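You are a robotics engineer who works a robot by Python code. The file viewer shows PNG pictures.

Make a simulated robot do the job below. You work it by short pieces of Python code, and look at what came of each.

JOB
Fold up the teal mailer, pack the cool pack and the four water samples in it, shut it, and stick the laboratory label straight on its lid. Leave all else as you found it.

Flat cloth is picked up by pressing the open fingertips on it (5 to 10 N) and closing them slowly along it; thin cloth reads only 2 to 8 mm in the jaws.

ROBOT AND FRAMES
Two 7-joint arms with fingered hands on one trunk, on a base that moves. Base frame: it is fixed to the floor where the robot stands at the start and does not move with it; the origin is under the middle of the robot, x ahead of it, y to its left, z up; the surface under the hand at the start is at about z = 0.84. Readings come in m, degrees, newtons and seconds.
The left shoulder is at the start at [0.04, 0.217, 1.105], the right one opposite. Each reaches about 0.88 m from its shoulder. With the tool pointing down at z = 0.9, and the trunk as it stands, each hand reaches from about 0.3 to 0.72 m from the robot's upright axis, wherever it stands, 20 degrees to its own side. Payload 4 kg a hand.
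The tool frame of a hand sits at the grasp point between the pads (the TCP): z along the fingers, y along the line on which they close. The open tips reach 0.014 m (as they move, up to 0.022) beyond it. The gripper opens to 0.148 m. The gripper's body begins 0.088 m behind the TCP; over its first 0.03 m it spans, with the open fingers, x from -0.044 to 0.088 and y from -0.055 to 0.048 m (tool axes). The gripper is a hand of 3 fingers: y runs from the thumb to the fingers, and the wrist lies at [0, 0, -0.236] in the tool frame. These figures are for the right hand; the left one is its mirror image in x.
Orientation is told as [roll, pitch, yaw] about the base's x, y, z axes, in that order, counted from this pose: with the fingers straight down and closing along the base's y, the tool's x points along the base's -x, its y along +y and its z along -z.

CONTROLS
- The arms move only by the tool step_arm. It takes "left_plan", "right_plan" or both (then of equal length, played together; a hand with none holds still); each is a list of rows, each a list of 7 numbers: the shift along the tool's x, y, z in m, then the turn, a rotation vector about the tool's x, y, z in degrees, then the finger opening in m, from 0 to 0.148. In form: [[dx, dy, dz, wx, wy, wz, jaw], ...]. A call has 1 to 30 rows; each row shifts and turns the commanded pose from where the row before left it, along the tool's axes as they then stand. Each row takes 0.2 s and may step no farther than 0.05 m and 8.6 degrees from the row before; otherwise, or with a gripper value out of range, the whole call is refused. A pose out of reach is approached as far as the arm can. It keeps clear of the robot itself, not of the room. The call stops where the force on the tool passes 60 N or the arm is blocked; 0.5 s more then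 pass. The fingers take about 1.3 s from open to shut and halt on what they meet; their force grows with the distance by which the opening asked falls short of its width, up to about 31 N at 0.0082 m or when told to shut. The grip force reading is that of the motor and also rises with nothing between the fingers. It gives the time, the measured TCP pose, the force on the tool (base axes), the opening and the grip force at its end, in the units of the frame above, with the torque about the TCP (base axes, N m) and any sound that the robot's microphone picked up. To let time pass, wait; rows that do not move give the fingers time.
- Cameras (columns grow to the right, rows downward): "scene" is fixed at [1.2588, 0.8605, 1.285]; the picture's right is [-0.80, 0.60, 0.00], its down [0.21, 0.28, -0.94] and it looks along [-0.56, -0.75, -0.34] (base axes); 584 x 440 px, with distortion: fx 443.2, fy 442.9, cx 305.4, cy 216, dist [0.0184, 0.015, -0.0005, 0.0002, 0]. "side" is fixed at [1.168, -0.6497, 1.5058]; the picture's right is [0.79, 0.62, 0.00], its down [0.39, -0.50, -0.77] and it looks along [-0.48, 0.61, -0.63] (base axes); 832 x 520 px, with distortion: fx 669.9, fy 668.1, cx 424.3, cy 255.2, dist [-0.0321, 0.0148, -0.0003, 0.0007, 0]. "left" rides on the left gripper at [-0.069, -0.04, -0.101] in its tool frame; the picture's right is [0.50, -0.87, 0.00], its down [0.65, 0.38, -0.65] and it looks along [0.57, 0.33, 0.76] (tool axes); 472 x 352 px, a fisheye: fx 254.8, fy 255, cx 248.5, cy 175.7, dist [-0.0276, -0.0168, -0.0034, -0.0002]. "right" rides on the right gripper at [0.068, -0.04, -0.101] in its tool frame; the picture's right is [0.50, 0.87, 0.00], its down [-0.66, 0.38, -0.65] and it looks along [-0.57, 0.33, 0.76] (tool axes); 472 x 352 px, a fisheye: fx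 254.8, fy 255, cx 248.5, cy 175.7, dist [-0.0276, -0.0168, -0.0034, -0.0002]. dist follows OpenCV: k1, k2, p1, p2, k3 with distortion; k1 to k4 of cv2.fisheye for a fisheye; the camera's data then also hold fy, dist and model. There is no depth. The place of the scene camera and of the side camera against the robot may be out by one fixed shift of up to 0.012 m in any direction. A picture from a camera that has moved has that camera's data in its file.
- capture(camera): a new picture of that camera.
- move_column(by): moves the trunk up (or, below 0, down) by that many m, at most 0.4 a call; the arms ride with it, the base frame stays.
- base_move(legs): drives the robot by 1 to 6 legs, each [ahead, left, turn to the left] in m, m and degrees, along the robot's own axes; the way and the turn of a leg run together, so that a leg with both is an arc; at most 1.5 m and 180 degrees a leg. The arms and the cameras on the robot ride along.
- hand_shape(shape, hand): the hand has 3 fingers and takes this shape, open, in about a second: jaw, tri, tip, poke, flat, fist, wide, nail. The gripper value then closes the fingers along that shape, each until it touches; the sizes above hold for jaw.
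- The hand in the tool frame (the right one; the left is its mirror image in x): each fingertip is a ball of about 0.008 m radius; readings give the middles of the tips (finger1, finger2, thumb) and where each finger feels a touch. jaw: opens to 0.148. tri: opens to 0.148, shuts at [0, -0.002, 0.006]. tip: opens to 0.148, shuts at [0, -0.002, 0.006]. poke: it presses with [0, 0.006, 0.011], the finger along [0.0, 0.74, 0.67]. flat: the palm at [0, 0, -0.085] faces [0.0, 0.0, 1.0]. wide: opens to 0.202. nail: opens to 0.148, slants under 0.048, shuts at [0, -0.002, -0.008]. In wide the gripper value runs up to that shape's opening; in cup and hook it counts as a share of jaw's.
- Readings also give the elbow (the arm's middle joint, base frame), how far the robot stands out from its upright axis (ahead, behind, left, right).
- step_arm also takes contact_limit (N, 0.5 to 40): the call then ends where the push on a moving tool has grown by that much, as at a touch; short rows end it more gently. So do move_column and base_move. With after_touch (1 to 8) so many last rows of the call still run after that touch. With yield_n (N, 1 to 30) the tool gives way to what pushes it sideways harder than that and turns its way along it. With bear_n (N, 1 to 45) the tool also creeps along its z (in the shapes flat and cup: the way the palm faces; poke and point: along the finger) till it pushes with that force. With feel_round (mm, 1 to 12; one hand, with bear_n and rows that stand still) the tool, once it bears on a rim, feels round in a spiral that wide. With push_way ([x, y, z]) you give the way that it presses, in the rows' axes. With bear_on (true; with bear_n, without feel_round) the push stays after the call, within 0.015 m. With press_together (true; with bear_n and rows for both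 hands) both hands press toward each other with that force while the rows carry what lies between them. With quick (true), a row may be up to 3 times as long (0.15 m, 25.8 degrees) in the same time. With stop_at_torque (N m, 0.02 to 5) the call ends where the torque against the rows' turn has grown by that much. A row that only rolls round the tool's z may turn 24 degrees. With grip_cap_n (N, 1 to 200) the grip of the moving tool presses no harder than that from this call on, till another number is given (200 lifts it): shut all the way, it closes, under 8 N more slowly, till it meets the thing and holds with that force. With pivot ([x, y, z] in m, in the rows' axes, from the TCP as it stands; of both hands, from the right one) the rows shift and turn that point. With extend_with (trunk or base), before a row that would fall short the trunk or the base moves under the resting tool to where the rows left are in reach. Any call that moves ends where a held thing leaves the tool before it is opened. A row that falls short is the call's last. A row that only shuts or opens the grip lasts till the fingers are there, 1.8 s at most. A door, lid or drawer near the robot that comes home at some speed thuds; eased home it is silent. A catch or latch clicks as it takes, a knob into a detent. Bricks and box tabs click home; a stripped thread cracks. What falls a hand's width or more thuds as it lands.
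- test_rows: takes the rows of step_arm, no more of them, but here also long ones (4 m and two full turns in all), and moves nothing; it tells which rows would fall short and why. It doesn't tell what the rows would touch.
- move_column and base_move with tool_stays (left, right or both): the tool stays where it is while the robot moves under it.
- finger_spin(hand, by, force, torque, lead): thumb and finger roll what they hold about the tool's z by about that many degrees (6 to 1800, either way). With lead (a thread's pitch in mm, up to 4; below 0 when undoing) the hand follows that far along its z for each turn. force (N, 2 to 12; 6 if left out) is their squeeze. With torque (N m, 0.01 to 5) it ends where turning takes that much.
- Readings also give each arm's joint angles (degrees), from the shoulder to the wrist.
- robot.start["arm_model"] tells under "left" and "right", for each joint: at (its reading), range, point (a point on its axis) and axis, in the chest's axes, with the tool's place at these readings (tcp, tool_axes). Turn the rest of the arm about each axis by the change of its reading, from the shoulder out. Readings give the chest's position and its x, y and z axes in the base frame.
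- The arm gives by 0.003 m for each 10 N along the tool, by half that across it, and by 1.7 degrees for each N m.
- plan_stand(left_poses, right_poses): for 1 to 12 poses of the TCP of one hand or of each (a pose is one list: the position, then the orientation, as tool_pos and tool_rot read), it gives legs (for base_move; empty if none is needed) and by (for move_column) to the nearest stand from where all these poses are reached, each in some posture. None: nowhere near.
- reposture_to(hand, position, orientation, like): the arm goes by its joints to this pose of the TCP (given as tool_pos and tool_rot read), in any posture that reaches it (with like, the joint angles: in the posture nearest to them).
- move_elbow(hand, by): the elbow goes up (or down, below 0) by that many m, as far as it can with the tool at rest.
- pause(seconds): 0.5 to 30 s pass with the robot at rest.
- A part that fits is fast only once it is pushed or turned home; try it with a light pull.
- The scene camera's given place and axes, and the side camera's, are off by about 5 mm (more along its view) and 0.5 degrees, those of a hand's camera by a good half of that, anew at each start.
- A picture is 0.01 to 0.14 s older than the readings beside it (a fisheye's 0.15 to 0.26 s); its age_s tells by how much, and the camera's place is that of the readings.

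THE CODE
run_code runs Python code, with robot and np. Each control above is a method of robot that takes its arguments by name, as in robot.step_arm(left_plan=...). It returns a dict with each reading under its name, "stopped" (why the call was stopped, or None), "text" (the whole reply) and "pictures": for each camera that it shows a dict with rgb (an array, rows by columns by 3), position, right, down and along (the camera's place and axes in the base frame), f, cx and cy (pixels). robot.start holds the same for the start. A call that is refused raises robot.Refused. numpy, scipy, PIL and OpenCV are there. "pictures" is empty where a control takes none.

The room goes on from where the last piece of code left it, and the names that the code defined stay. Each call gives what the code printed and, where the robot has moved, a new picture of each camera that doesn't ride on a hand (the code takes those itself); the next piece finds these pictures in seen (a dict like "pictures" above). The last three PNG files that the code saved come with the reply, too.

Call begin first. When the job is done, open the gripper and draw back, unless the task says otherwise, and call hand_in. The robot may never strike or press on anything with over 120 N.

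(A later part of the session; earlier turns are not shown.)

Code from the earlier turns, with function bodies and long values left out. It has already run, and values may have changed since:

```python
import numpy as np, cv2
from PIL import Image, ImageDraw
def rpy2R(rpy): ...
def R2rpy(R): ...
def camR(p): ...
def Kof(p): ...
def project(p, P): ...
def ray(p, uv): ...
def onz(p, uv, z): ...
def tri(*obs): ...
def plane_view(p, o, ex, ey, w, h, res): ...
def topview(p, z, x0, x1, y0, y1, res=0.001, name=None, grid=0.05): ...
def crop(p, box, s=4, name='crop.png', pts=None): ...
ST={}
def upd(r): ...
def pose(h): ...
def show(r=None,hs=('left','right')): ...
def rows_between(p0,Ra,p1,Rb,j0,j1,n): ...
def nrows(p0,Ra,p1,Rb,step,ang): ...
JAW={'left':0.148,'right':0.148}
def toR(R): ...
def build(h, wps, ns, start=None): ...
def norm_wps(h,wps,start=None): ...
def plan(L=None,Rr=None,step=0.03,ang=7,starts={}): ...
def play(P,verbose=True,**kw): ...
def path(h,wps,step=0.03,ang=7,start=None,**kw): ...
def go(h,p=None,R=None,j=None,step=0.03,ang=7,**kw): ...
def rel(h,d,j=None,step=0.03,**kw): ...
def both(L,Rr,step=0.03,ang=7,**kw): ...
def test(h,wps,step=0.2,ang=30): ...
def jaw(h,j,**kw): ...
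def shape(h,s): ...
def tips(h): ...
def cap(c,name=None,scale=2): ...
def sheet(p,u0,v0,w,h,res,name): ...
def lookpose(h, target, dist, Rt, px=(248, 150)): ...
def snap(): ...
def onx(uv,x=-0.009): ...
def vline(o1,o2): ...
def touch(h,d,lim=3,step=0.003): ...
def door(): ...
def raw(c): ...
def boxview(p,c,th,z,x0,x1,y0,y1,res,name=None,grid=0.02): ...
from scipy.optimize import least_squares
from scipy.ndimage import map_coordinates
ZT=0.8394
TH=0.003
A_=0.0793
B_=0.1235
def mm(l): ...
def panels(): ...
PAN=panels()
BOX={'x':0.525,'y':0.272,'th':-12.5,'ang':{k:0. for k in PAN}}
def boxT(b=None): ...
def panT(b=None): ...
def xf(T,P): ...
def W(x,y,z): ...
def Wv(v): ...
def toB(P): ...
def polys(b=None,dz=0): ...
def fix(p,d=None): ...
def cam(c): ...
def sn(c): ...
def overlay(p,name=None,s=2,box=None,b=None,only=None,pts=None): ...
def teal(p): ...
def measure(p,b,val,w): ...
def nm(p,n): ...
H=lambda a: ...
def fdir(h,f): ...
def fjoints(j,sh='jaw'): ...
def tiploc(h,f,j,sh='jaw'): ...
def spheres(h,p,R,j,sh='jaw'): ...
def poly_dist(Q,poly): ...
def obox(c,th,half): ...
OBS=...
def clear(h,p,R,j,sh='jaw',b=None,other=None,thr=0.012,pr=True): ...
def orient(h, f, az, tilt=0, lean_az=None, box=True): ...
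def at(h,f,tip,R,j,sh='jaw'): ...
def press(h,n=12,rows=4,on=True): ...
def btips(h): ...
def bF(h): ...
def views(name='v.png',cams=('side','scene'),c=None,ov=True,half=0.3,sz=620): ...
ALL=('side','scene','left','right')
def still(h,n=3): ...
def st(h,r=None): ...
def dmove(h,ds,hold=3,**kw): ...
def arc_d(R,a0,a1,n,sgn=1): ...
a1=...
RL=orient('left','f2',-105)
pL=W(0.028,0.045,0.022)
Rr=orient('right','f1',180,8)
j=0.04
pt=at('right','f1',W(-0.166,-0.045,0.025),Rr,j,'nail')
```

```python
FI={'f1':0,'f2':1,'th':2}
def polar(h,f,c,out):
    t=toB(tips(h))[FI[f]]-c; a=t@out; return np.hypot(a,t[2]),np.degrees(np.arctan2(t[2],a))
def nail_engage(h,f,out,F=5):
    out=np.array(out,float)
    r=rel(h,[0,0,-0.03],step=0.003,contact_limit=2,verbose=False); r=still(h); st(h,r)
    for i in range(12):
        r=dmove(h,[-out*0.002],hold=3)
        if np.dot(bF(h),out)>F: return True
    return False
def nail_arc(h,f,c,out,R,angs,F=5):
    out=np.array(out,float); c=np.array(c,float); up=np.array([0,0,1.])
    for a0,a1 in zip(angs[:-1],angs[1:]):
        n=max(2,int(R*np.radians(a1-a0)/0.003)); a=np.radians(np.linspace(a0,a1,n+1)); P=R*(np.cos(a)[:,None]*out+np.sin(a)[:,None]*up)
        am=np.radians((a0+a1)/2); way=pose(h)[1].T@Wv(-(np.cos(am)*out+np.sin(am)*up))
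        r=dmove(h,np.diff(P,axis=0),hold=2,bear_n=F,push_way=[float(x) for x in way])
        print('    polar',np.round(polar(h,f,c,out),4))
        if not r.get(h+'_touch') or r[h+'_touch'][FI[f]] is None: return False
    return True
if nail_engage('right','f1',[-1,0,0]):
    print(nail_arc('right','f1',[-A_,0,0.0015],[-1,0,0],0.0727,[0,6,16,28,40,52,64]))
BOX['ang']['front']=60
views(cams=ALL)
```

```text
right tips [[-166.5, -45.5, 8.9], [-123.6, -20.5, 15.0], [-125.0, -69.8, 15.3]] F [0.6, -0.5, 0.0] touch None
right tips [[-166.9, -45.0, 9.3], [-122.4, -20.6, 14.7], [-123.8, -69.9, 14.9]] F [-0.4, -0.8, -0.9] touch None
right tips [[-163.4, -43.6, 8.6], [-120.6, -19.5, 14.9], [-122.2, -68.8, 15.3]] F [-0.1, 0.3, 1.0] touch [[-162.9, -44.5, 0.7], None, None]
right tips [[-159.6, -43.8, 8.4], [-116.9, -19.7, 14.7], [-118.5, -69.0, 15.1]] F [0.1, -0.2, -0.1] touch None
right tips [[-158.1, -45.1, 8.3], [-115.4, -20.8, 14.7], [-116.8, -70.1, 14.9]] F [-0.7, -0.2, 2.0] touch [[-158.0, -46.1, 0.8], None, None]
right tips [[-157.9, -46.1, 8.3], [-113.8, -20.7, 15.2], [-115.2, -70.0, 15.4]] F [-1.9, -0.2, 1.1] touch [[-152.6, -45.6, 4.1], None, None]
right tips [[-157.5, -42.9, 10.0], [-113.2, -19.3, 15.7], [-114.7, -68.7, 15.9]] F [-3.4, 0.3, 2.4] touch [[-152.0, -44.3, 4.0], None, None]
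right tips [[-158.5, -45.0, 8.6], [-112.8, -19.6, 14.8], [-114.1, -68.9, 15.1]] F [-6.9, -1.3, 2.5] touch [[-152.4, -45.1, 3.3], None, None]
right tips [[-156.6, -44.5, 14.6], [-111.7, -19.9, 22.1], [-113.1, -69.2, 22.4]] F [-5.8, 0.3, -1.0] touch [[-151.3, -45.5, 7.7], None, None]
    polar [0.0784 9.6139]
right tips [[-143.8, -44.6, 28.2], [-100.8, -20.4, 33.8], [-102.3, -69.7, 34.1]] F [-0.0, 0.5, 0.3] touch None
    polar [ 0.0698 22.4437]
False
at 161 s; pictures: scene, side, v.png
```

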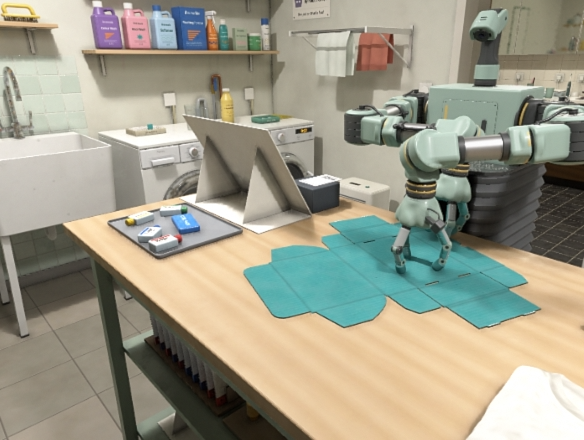

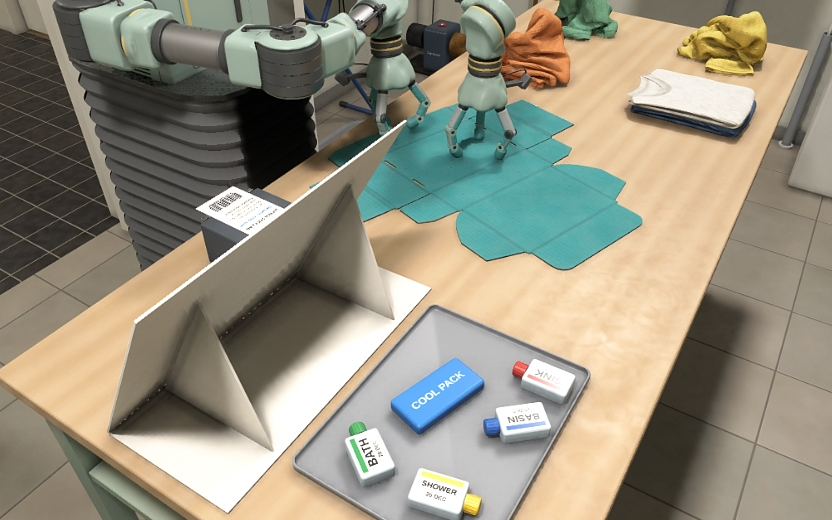

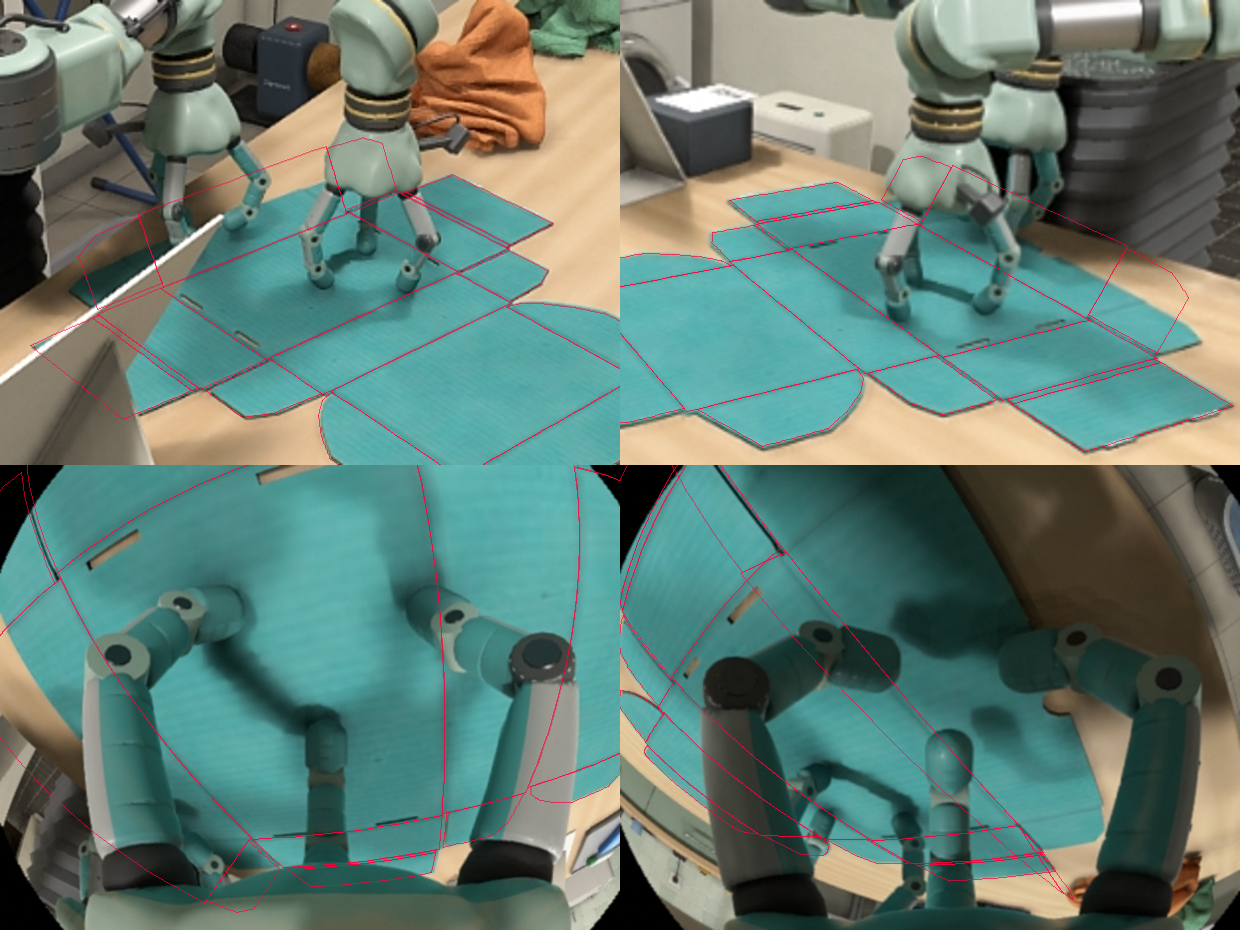

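```python
BOX['ang']['front']=0
press('left',30,5)
Rr=orient('right','f1',180,6); j=0.04
pt=at('right','f1',W(-0.164,-0.035,0.02),Rr,j,'nail')
r=path('right',[(pt+[0,0,0.01],Rr,j),(pt,Rr,j)]); st('right',still('right'))
def nail_engage(h,f,out,F=10,hover=0.0012):
    out=np.array(out,float)
    r=rel(h,[0,0,-0.03],step=0.003,contact_limit=2,verbose=False); r=still(h); st(h,r)
    z=toB(tips(h))[FI[f]][2]
    dmove(h,[[0,0,0.0082+hover-z]])
    for i in range(14):
        r=dmove(h,[-out*0.0015],hold=2)
        if np.dot(bF(h),out)>F: return True
    return False
if nail_engage('right','f1',[-1,0,0]):
    print(nail_arc('right','f1',[-A_,0,0.0015],[-1,0,0],0.0727,[0,8,18,30,42,54,66],F=12))
BOX['ang']['front']=60
views(cams=ALL)
```

```text
left_touch [[-0.0384, 0.0213, 0.0154], [0.0377, 0.0217, 0.0152], [0.0, -0.0473, 0.0135]]
left pos [0.562, 0.3054, 0.858] rot [0.2, -0.1, 93.1] F [-0.1, 2.0, 29.6] w 0.0711 g 0.0
   left_touch [[-0.0382, 0.021, 0.0148], [0.0389, 0.0199, 0.015], None]
right pos [0.382, 0.263, 0.8541] rot [-3.0, -5.2, 18.1] F [0.2, -0.4, 0.3] w 0.0388 g 0.1
right tips [[-164.9, -34.0, 19.5], [-121.7, -9.8, 24.0], [-123.2, -59.1, 24.1]] F [0.9, 0.5, -0.4] touch None
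right tips [[-164.5, -34.0, 7.8], [-123.1, -10.4, 12.1], [-122.7, -59.1, 12.4]] F [0.3, -0.8, -0.2] touch None
right tips [[-165.9, -34.1, 9.5], [-123.6, -10.2, 14.3], [-123.2, -58.9, 14.6]] F [0.7, -0.1, 0.7] touch None
right tips [[-164.1, -35.2, 9.4], [-121.8, -11.3, 14.2], [-121.4, -60.1, 14.5]] F [-0.4, 0.0, -0.5] touch None
right tips [[-162.8, -35.3, 8.7], [-120.5, -11.4, 13.5], [-120.1, -60.1, 13.8]] F [-1.2, 0.0, -0.3] touch None
right tips [[-161.3, -35.6, 8.5], [-119.0, -11.7, 13.3], [-118.6, -60.4, 13.6]] F [0.5, 0.3, -0.2] touch None
right tips [[-159.1, -34.7, 9.3], [-116.8, -10.8, 14.1], [-116.4, -59.5, 14.4]] F [0.5, 0.2, 0.1] touch None
right tips [[-157.5, -36.2, 9.0], [-115.2, -12.3, 13.8], [-114.8, -61.0, 14.1]] F [0.6, 0.4, 0.1] touch None
right tips [[-155.9, -34.4, 9.3], [-113.6, -10.5, 14.1], [-113.2, -59.2, 14.4]] F [0.1, 0.3, -0.2] touch None
right tips [[-156.2, -34.2, 10.1], [-113.3, -10.8, 14.3], [-112.9, -59.5, 14.6]] F [-2.0, 0.2, 0.4] touch [[-151.6, -34.8, 2.8], None, None]
right tips [[-155.7, -35.5, 9.6], [-112.9, -10.4, 14.5], [-112.5, -59.1, 14.8]] F [-4.2, -1.3, 1.5] touch [[-151.2, -34.1, 2.7], None, None]
right tips [[-156.6, -34.6, 9.7], [-112.8, -10.5, 14.3], [-112.4, -59.3, 14.7]] F [-6.8, -1.5, 1.4] touch [[-150.7, -34.5, 1.7], None, None]
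right tips [[-156.7, -33.7, 9.7], [-112.9, -9.6, 14.3], [-112.5, -58.4, 14.7]] F [-9.6, -1.5, 1.6] touch [[-150.5, -34.8, 2.3], None, None]
right tips [[-156.6, -34.0, 9.7], [-112.9, -9.9, 14.3], [-112.4, -58.6, 14.7]] F [-11.1, -1.0, 1.5] touch [[-150.7, -34.1, 2.2], None, None]
right tips [[-154.9, -36.3, 19.4], [-112.6, -12.5, 23.4], [-111.8, -61.2, 24.0]] F [-12.8, -0.7, -0.2] touch [[-150.4, -37.3, 10.2], None, None]
    polar [ 0.0776 13.3107]
right tips [[-150.6, -35.9, 33.1], [-109.5, -11.1, 36.9], [-108.8, -59.8, 37.3]] F [-13.0, -1.8, 0.0] touch [[-144.8, -34.6, 25.8], None, None]
    polar [ 0.078 23.929]
right tips [[-134.7, -35.6, 43.9], [-93.6, -11.4, 49.0], [-93.3, -60.1, 49.4]] F [-0.5, -0.8, 0.1] touch None
    polar [ 0.0698 37.454 ]
False
at 183 s; pictures: scene, side, v.png
```

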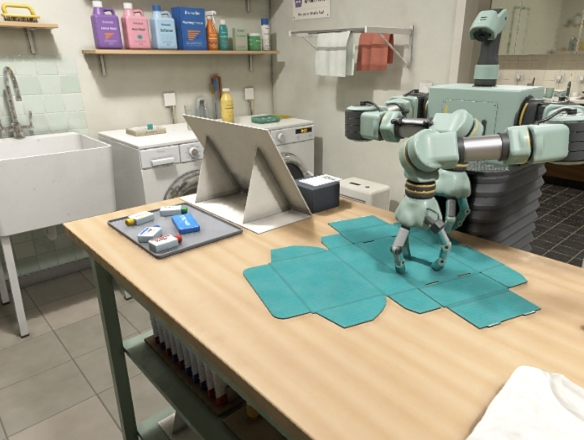

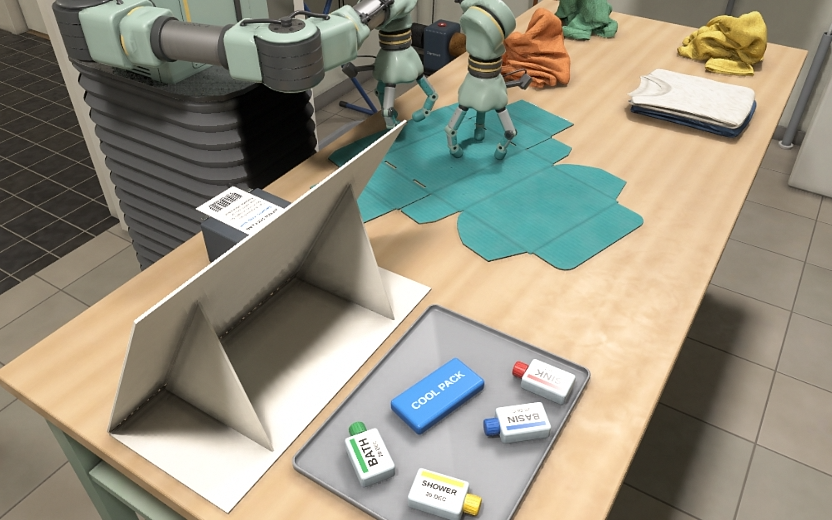

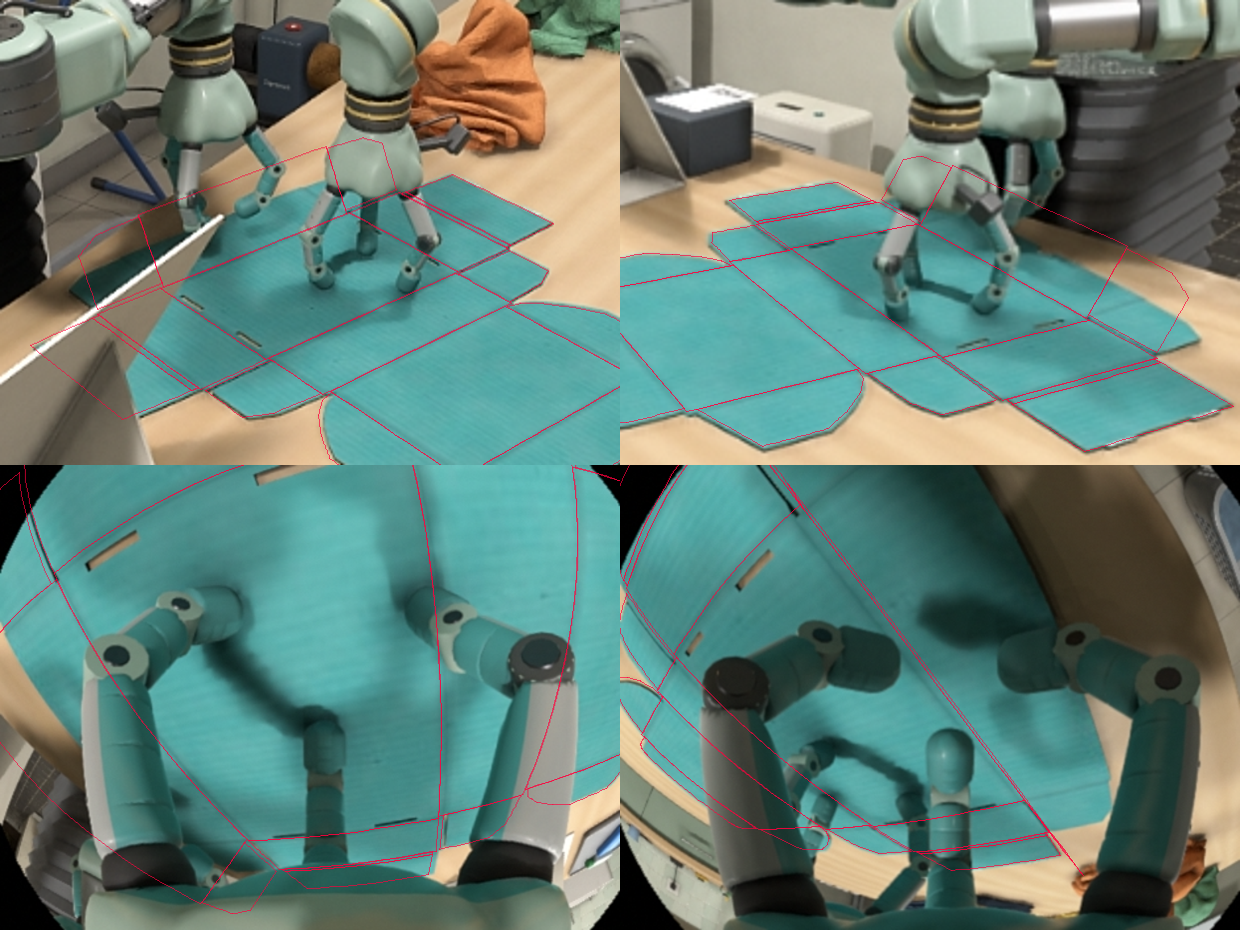

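```python
lib6 = r'''
import copy
def hit_panels(o,V,T,skip=None):
    hit=np.zeros(len(V),bool)
    for k in PAN:
        Ti=np.linalg.inv(T[k]); o2=xf(Ti,o)[0]; V2=V@Ti[:3,:3].T; t=-o2[2]/np.where(np.abs(V2[:,2])<1e-9,1e-9,V2[:,2])
        Q=o2+V2*t[:,None]; hit|=(t>0)&(poly_dist(Q,PAN[k][3])<-TH/2+0.002)
    return hit
def occl(p,P):
    o=p['position']; V=P-o; L=np.linalg.norm(V,axis=1); V=V/L[:,None]; bad=np.zeros(len(P),bool)
    for h,(S,r) in p['hands'].items():
        d=S-o; ok=np.linalg.norm(d,axis=1)>r+0.012; t=V@d[ok].T; dist=np.sqrt(np.maximum((d[ok]**2).sum(1)-t*t,0)); bad|=((dist<r[ok]+0.005)&(t>0)).any(1)
    return bad
def cam(c):
    p=fix(raw(c)); p['hands']={h:spheres(h,*pose(h),ST[h+'_gripper_width'],ST[h+'_shape'])[:2] for h in('left','right')}; return p
def edge_samples(sp=0.008):
    S=[]
    for k,(par,hp,ax,poly) in PAN.items():
        c=poly.mean(0)
        for a,b in zip(poly,np.roll(poly,-1,0)):
            L=np.linalg.norm(b-a)
            if L<0.03: continue
            for t in np.linspace(0.007/L,1-0.007/L,max(2,int(L/sp))): S.append((k,np.r_[a+(b-a)*t,0],np.r_[(b-a)/L,0],np.r_[c,0]))
    return S
ES=edge_samples()
def fit(ps,free=('x','y','th'),use=None,ws=(0.012,0.006,0.004),pr=True,apply=True):
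    b=copy.deepcopy(BOX)
    def setb(x):
        for k,v in zip(free,x):
            if k in('x','y','th','dz'): b[k]=v
            else: b['ang'][k]=v
    x=np.array([BOX.get(k,0) if k in('x','y','th','dz') else BOX['ang'][k] for k in free],float); x00=x.copy(); sc=np.array([0.001 if k in('x','y','dz') else 0.3 if k=='th' else 1. for k in free])
    S=[e for e in ES if use is None or e[0] in use]; ks=np.array([e[0] for e in S]); L=np.array([e[1] for e in S]); D=np.array([e[2] for e in S]); C=np.array([e[3] for e in S])
    def world(T,X):
        out=np.zeros_like(X)
        for k in set(ks): out[ks==k]=xf(T[k],X[ks==k])
        return out
    for w in ws:
        setb(x); T=panT(b); P=world(T,L); obs=[]
        for p in ps:
            tl=teal(p); hh,ww=tl.shape; uv=project(p,P); t=project(p,world(T,L+D*0.001))-uv; t/=np.linalg.norm(t,axis=1)[:,None]+1e-9; n=np.c_[t[:,1],-t[:,0]]
            n*=np.sign(((uv-project(p,world(T,L+(C-L)*0.05)))*n).sum(1))[:,None]
            dist=np.linalg.norm(P-p['position'],axis=1); wp=np.maximum(w*p['f']/dist,3.5)
            ok=(uv.min(1)>wp+2)&(uv[:,0]<ww-wp-3)&(uv[:,1]<hh-wp-3)
            if p['name'] in('left','right'): ok&=(uv[:,1]<290)&(np.hypot(uv[:,0]-248,uv[:,1]-176)<235)
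            i=np.where(ok)[0]
            if len(i): i=i[~occl(p,P[i])]
            if len(i): i=i[~hit_panels(p['position'],ray(p,uv[i]+n[i]*np.maximum(wp[i,None]*.6,4.0*0+0.004*p['f']/dist[i,None])),T)]
            o=[]
            for m in i:
                s=np.linspace(-wp[m],wp[m],25); v=map_coordinates(tl,(uv[m]+s[:,None]*n[m]).T[::-1],order=1); hi,lo=v[:3].mean(),v[-3:].mean()
                if hi<22 or lo>8 or hi-lo<30: continue
                k=np.clip((v-lo)/(hi-lo),0,1).sum()-.5; o.append((m,np.interp(k,np.arange(25),s)))
            if o:
                m=np.array([e[0] for e in o]); obs.append((p,m,uv[m]+np.array([e[1] for e in o])[:,None]*n[m],n[m],dist[m]/p['f']))
        def res(x):
            setb(x); P=world(panT(b),L)
            return np.concatenate([((project(p,P[m])-q)*n).sum(1)*s/0.001 for p,m,q,n,s in obs]+[(x-x00)/sc/30])
        if not obs: print('no edges'); return
        sol=least_squares(res,x,loss='cauchy',f_scale=max(1.0,w*250),x_scale=sc); x=sol.x
    setb(x); J=sol.jac; sd=np.sqrt(np.diag(np.linalg.inv(J.T@J+1e-12*np.eye(len(x)))))
    if pr: print('fit',{k:(round(float(v),4 if k in('x','y','dz') else 1),round(float(s_),4 if k in('x','y','dz') else 1)) for k,v,s_ in zip(free,x,sd)},'n',[len(o[1]) for o in obs],'med',round(float(np.median(np.abs(sol.fun))),2))
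    if apply: BOX.update(b)
    return b
def cams(cs=('side','scene','left','right')): return [cam(c) for c in cs]
'''
open('lib6.py','w').write(lib6); exec(lib6)
BOX['ang']['front']=0
r=rel('right',[-0.03,0,0.04],verbose=False); shape('right','jaw')
ps=cams(); fit(ps); fit(ps,('x','y','th','front'))
r=rel('left',[0,0,0.015],verbose=False)
RL=orient('left','th',0); pL=W(0.026,0.0,0.022)
r=go('left',pL,RL,0.07); r=rel('left',[0,0,-0.003],verbose=False); press('left',28,8); st('left')
def pairpose(h,f,az,tilt,mid,j=0.148,sh='jaw'):
    # finger f lies toward az (behind); the middle of the two other tips at mid
    R=orient(h,f,az,tilt); o=[g for g in FI if g!=f]; return np.array(mid)-R@(tiploc(h,o[0],j,sh)+tiploc(h,o[1],j,sh))/2,R
for ph,tl in ((0,-3),(30,12),(60,12),(90,12),(125,12)):
    b_=dict(BOX,ang=dict(BOX['ang'],front=ph)); a_=np.radians(ph); rr=0.079 if ph<70 else 0.06
    p_,R_=pairpose('right','f1',180,tl,W(-A_-rr*np.cos(a_)-0.009*np.sin(a_),0,rr*np.sin(a_)+(0.008 if ph==0 else -0.008*np.cos(a_))))
    clear('right',p_,R_,0.148,b=b_); test('right',[(p_,R_)])
```

```text
fit {'x': (0.5258, 0.0001), 'y': (0.268, 0.0002), 'th': (-11.1, 0.0)} n [159, 188, 5, 87] med 0.6
fit {'x': (0.5257, 0.0001), 'y': (0.2681, 0.0002), 'th': (-11.2, 0.0), 'front': (2.9, 0.1)} n [155, 188, 4, 88] med 0.35
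left pos [0.5494, 0.2647, 0.8604] rot [-0.2, -0.1, 78.7] F [0.5, -1.0, -0.1] w 0.0697 g 0.1
   left_touch [[-0.0391, 0.0218, 0.0147], [0.0382, 0.0202, 0.0139], [0.0002, -0.047, 0.0153]]
left pos [0.5503, 0.2631, 0.8573] rot [0.2, -0.1, 78.6] F [-4.8, 1.5, 28.1] w 0.0698 g 0.1
left tips [[3.6, 38.4, 11.8], [3.1, -37.5, 12.0], [68.3, 0.0, 11.4]] F [-5.0, 0.5, 28.1] touch None
  clear front:-1(thd) table:-1(thd)
right test: every row is in reach
right fingertips at the last pose, as now bent (base frame): [[0.249, 0.323, 0.852], [0.383, 0.369, 0.845], [0.356, 0.229, 0.845]]
  clear front:1(thd)
right test: every row is in reach
right fingertips at the last pose, as now bent (base frame): [[0.258, 0.321, 0.845], [0.389, 0.368, 0.87], [0.362, 0.228, 0.87]]
  clear front:1(thd)
right test: every row is in reach
right fingertips at the last pose, as now bent (base frame): [[0.283, 0.316, 0.876], [0.415, 0.363, 0.902], [0.387, 0.223, 0.902]]
  clear front:-1(thd)
right test: every row is in reach
right fingertips at the last pose, as now bent (base frame): [[0.321, 0.309, 0.872], [0.452, 0.355, 0.897], [0.425, 0.216, 0.897]]
  clear front:-2(thd) other:29(thd/f2p)
right test: every row is in reach
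right fingertips at the last pose, as now bent (base frame): [[0.356, 0.302, 0.866], [0.488, 0.349, 0.891], [0.46, 0.209, 0.891]]
at 190 s; pictures: scene, side
```

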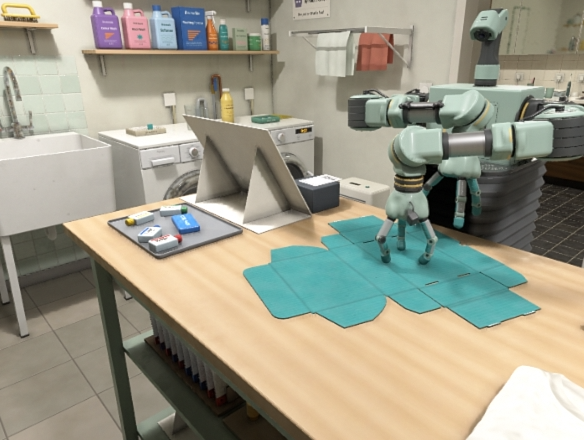

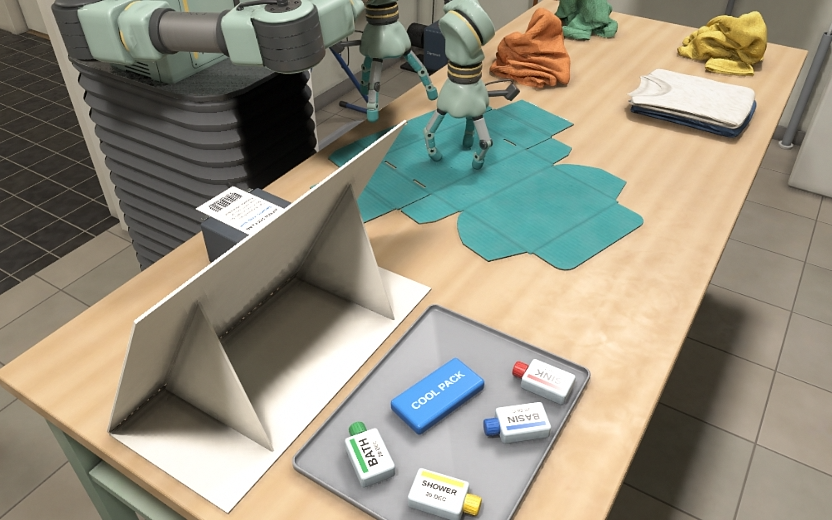

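```python
p_,R_=pairpose('right','f1',180,0,W(-0.170,0,0.011))
r=path('right',[(p_+[0,0,0.04],R_,0.148),(p_,R_)]); st('right',still('right'))
for i in range(12):
    r=dmove('right',[[0.002,0,0]],hold=2)
    if bF('right')[0]<-6: break
print(nail_arc('right','th',[-A_,0,0.0015],[-1,0,0],0.080,[3,10,20,32,45],F=9))
BOX['ang']['front']=45
views(cams=ALL)
```

```text
left_touch [[-0.0368, 0.021, 0.0154], [0.0391, 0.0203, 0.0149], [0.0007, -0.0476, 0.0146]]
right pos [0.3169, 0.3093, 0.8547] rot [-0.1, 0.3, 18.9] F [-0.2, 0.1, -0.1] w 0.1477 g 0.0
right tips [[-294.8, -0.2, 9.8], [-171.1, 70.6, 8.8], [-171.4, -71.3, 9.1]] F [1.0, -0.9, 0.4] touch None
right tips [[-291.3, 0.5, 9.8], [-167.7, 71.3, 8.8], [-168.0, -70.6, 9.1]] F [-0.7, 0.4, -0.3] touch None
right tips [[-290.4, 0.7, 10.5], [-166.7, 71.6, 9.5], [-167.0, -70.3, 9.8]] F [0.0, 0.0, 0.6] touch None
right tips [[-287.6, 1.1, 10.4], [-163.9, 71.9, 9.4], [-164.2, -70.0, 9.7]] F [-0.8, 0.6, 0.7] touch None
right tips [[-287.0, 0.6, 11.4], [-163.3, 71.4, 10.4], [-163.6, -70.5, 10.7]] F [0.5, -0.3, 0.3] touch None
right tips [[-283.4, 0.5, 10.4], [-159.7, 71.3, 9.4], [-160.0, -70.6, 9.7]] F [-0.6, 0.5, 0.0] touch None
right tips [[-283.5, 0.2, 9.0], [-159.5, 70.4, 8.0], [-161.6, -70.7, 8.2]] F [-2.6, 0.2, 0.2] touch [None, [-155.7, 73.5, 2.4], [-153.1, -74.8, 5.0]]
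right tips [[-281.7, 0.5, 9.6], [-158.6, 69.5, 8.6], [-159.9, -70.6, 8.6]] F [-4.7, 0.7, 0.6] touch [None, [-151.4, 74.9, 4.9], [-151.6, -73.8, 5.6]]
right tips [[-282.6, 1.0, 11.0], [-159.4, 70.1, 9.8], [-160.8, -70.0, 9.7]] F [-8.9, -0.0, 0.8] touch [None, [-152.6, 73.8, 6.6], [-151.7, -74.4, 6.0]]
right tips [[-280.0, 0.8, 19.3], [-157.0, 70.1, 17.4], [-156.6, -71.3, 17.1]] F [-9.1, -0.4, -0.3] touch [None, [-150.1, 73.8, 12.2], [-149.6, -74.5, 12.3]]
    polar [ 0.0789 11.3717]
right tips [[-277.0, -0.6, 32.4], [-153.7, 70.6, 30.8], [-153.3, -71.2, 31.0]] F [-9.2, -1.9, 0.5] touch [None, [-147.1, 75.1, 25.3], [-146.0, -74.7, 25.5]]
    polar [ 0.0797 21.7664]
right tips [[-270.7, 0.8, 48.7], [-147.1, 71.6, 47.1], [-148.0, -71.3, 46.7]] F [-9.1, 0.8, 0.8] touch [None, [-139.9, 75.4, 41.3], [-139.8, -74.8, 41.6]]
    polar [ 0.0822 33.2983]
right tips [[-257.4, 0.3, 62.0], [-133.7, 72.0, 61.9], [-135.2, -70.3, 61.8]] F [-7.1, 0.3, 3.7] touch [None, [-126.2, 74.9, 57.2], [-125.7, -75.1, 56.9]]
    polar [ 0.0822 47.2001]
True
at 207 s; pictures: scene, side, v.png
```

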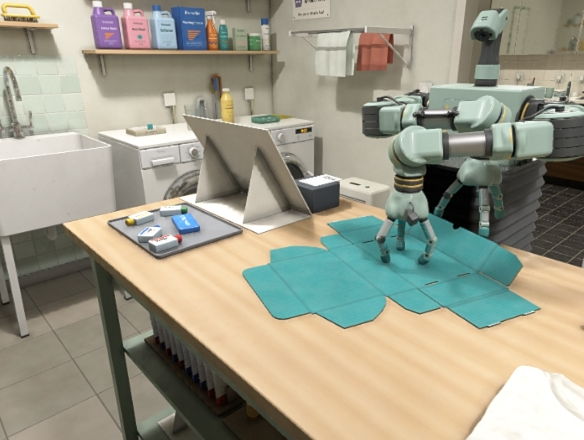

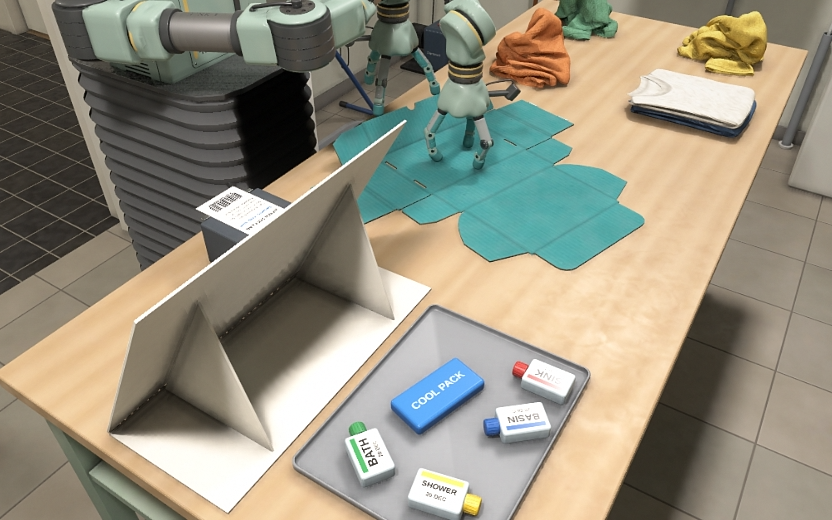

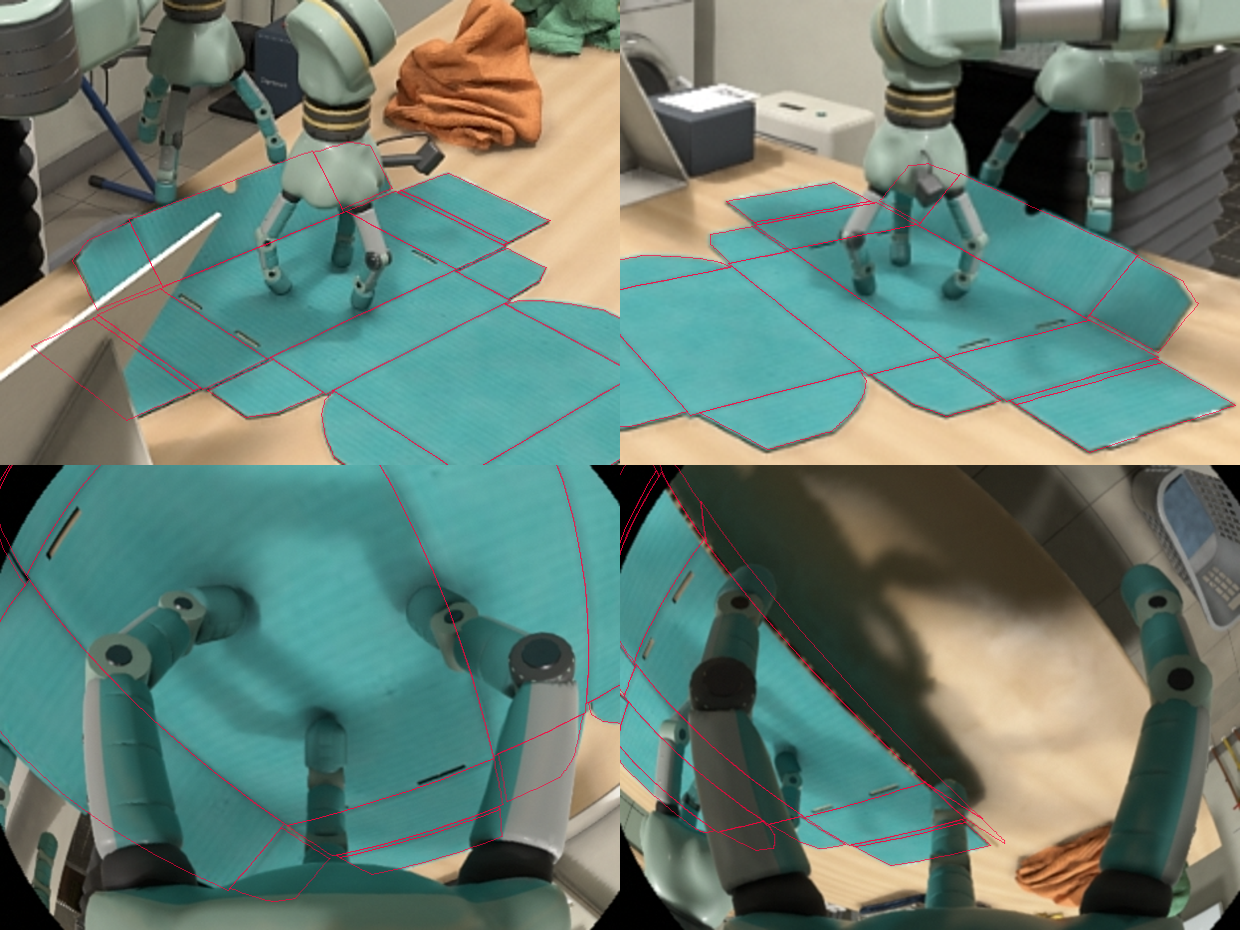

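```python
print(nail_arc('right','th',[-A_,0,0.0015],[-1,0,0],0.082,[47,58,70],F=7))
dmove('right',[[-0.01,0,0.002]]*3+[[-0.01,0,-0.005]]*2)
BOX['ang']['front']=48
fit(cams(),('x','y','th','front'),ws=(0.016,0.008,0.004))
def wallpt(ph,rr,off,sgn=-1,y=0):
    a=np.radians(ph); return W(sgn*(A_+rr*np.cos(a)+off*np.sin(a)),y,0.0015+rr*np.sin(a)-off*np.cos(a))
wp=[pairpose('right','f1',180,0,W(-0.15,0,0.045))]+[pairpose('right','f1',180,0,wallpt(ph,0.058,0.010)) for ph in (60,75,90,100,112)]
r=path('right',wp,step=0.006); st('right',still('right'))
BOX['ang']['front']=112; fit(cams(),('x','y','th','front'))
dmove('right',[[-0.005,0,0]]*9)
BOX['ang']['front']=88; fit(cams(),('x','y','th','front'),ws=(0.016,0.008,0.004))
views(cams=ALL)
```

```text
right tips [[-241.7, -0.9, 70.4], [-118.1, 71.0, 70.3], [-117.6, -72.7, 69.5]] F [-4.8, -0.3, 2.0] touch [None, [-109.9, 75.4, 66.1], [-110.4, -76.3, 65.8]]
    polar [ 0.0781 60.6234]
right tips [[-224.4, -1.2, 74.3], [-101.3, 69.3, 73.8], [-101.7, -72.3, 73.6]] F [-3.2, -0.4, 1.2] touch [None, [-93.9, 72.9, 72.3], [-94.3, -74.8, 73.5]]
    polar [ 0.0755 72.7488]
True
right tips [[-273.3, -0.7, 69.4], [-150.3, 70.0, 69.6], [-150.2, -71.2, 68.5]] F [0.4, -0.7, -0.2] touch None
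fit {'x': (0.5271, 0.0001), 'y': (0.2673, 0.0002), 'th': (-10.9, 0.0), 'front': (47.9, 0.2)} n [153, 189, 4, 62] med 0.51
   left_touch [[-0.0378, 0.0211, 0.0148], [0.0385, 0.0217, 0.0152], None]
   right_touch [None, [-0.08, 0.0405, 0.0122], [-0.0054, -0.0891, 0.0119]]
right pos [0.4204, 0.2884, 0.9045] rot [0.2, 0.3, 18.8] F [-4.8, 1.0, -0.5] w 0.1478 g 0.1
right tips [[-190.6, 1.0, 59.6], [-67.1, 70.5, 58.2], [-67.3, -71.5, 60.5]] F [-3.7, -0.8, 0.3] touch [None, [-58.9, 74.5, 52.7], [-59.3, -75.0, 52.8]]
fit {'x': (0.5265, 0.0001), 'y': (0.2674, 0.0002), 'th': (-10.9, 0.0), 'front': (114.8, 0.3)} n [131, 170, 1, 93] med 0.46
right tips [[-233.7, 1.1, 59.3], [-110.5, 71.0, 57.9], [-110.8, -70.7, 58.7]] F [0.2, -0.5, 0.1] touch None
fit {'x': (0.5272, 0.0001), 'y': (0.2674, 0.0002), 'th': (-10.9, 0.0), 'front': (78.8, 0.4)} n [144, 176, 2, 19] med 0.43
at 220 s; pictures: scene, side, v.png
```

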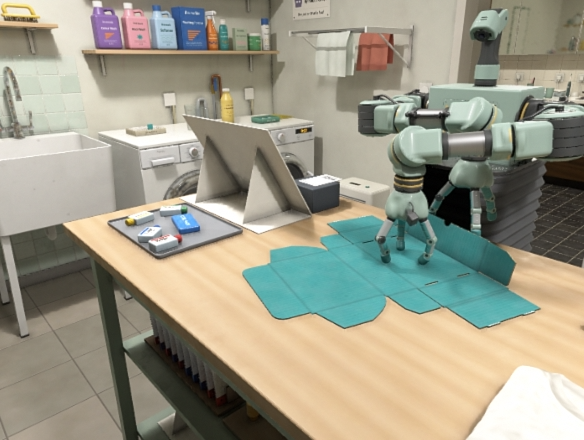

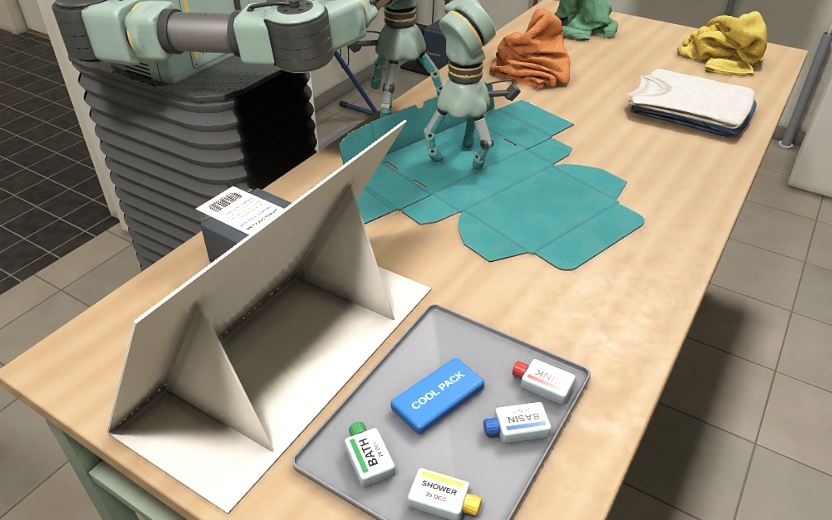

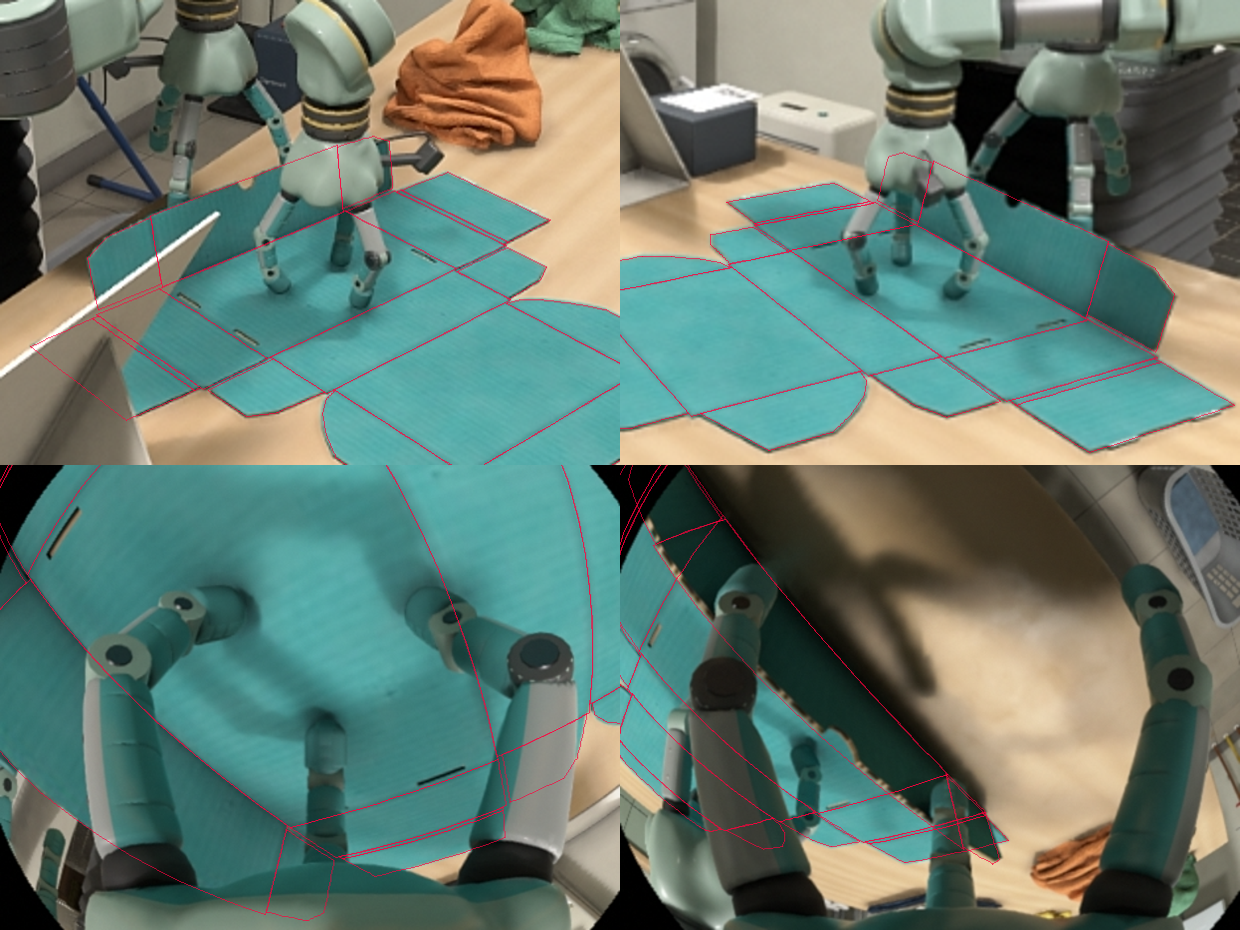

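```python
wp=[pairpose('right','f1',180,0,wallpt(ph,0.058,0.010)) for ph in (85,100,112,120,126)]
clear('right',*wp[-1],0.148,b=dict(BOX,ang=dict(BOX['ang'],front=128)))
r=path('right',wp,step=0.006); st('right',still('right'))
BOX['ang']['front']=128; fit(cams(),('x','y','th','front'))
dmove('right',[[-0.005,0,0.002]]*6+[[-0.006,0,0]]*6)
BOX['ang']['front']=88; fit(cams(),('x','y','th','front'),ws=(0.012,0.008,0.004))
```

```text
clear front:2(thd) other:17(wrist/wrist)
   left_touch [[-0.038, 0.0209, 0.0141], [0.037, 0.0219, 0.0145], [-0.0049, -0.0468, 0.0137]]
   right_touch [None, [-0.0792, 0.0411, 0.0122], [-0.0054, -0.0885, 0.0131]]
right pos [0.4313, 0.2857, 0.9014] rot [-0.3, 0.0, 18.8] F [-4.1, 1.2, 0.5] w 0.1478 g 0.1
right tips [[-179.4, -0.3, 55.6], [-56.3, 69.9, 54.7], [-56.3, -71.8, 56.3]] F [-4.7, 0.8, 1.2] touch [None, [-49.1, 74.1, 49.6], [-49.0, -74.7, 50.9]]
fit {'x': (0.5265, 0.0001), 'y': (0.2675, 0.0002), 'th': (-10.9, 0.0), 'front': (127.7, 0.2)} n [127, 168, 7, 91] med 0.54
right tips [[-241.9, -0.9, 67.8], [-117.7, 70.1, 68.8], [-119.0, -72.6, 68.7]] F [-0.3, 0.6, 0.2] touch None
fit {'x': (0.5271, 0.0001), 'y': (0.2672, 0.0002), 'th': (-10.9, 0.0), 'front': (90.6, 0.4)} n [148, 177, 2, 22] med 0.43
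at 227 s; pictures: scene, side
```

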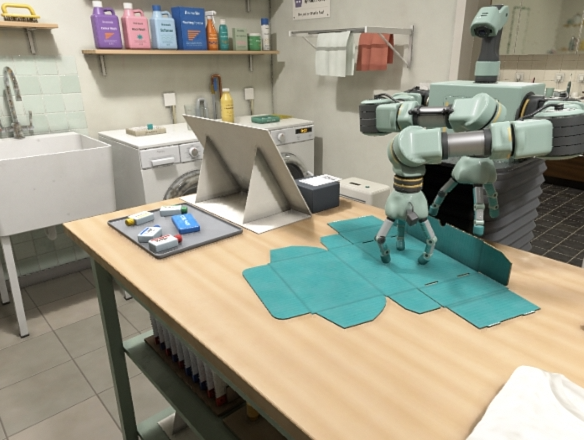

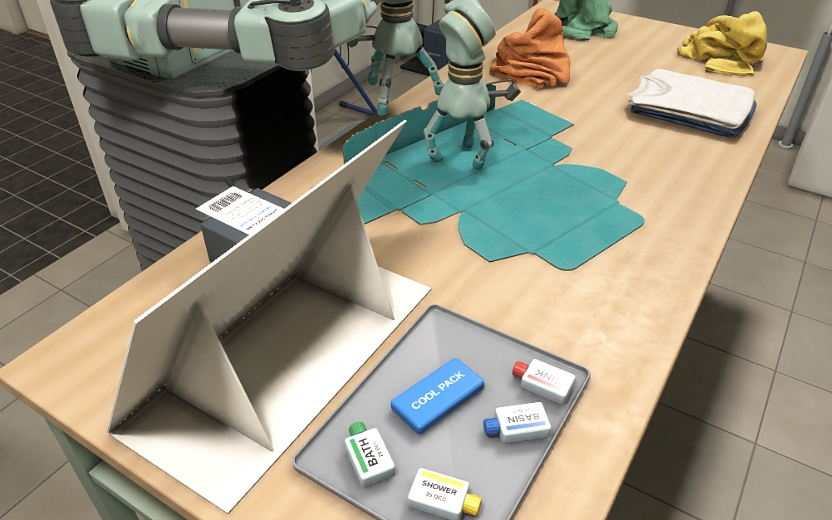

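```python
OBS['tray']=obox([0.888,-0.235,0.848],7,[0.122,0.16,0.009])
print(tri((cam('scene'),(406,156)),(cam('side'),(205,98))))
def blank_clear(b):
    P=np.vstack([np.linspace(Q[i],Q[(i+1)%len(Q)],8) for Q in polys(b).values() for i in range(len(Q))]); out={}
    for k,(Ti,hf) in OBS.items():
        if k=='table': continue
        q=np.abs(xf(Ti,P))-hf; out[k]=(np.linalg.norm(np.maximum(q,0),axis=1)+np.minimum(q.max(1),0)).min()
    return ' '.join('%s:%.0f'%(k,v*1000) for k,v in out.items() if v<0.06)+' xmin %.3f'%P[:,0].min()
WP=[(0.527,0.267,-11),(0.525,0.255,10),(0.525,0.24,30),(0.525,0.22,50),(0.525,0.18,70),(0.525,0.14,90)]
for (a0,a1) in zip(WP[:-1],WP[1:]):
    for t in (0.5,1):
        x,y,th=np.array(a0)*(1-t)+np.array(a1)*t; print(round(th),blank_clear(dict(BOX,x=x,y=y,th=th)))
r=rel('left',[0,0,0.12],verbose=False)
r=go('left',[0.50,0.50,1.06],[0,0,60],0.148); print(door())
p=cam('left'); Image.fromarray(p['rgb']).resize((944,704)).save('a.png')
topview(p,ZT,0.1,0.7,-0.1,0.7,0.001,'b.png')
```

```text
(array([ 0.2162, -0.0402,  0.9782]), [0.272551953672313, 0.48718383072340676])
0  xmin 0.445
10  xmin 0.406
20 ebase:50 easel:49 xmin 0.363
30 ebase:45 xmin 0.325
40 ebase:47 xmin 0.293
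50 ebase:56 xmin 0.268
60  xmin 0.251
70  xmin 0.243
80  xmin 0.242
90  xmin 0.251
left pos [0.4998, 0.5001, 1.0618] rot [0.2, 0.3, 60.2] F [-0.1, 0.6, 0.1] w 0.1472 g 0.0
0.129
at 231 s; pictures: scene, side, a.png, b.png
```

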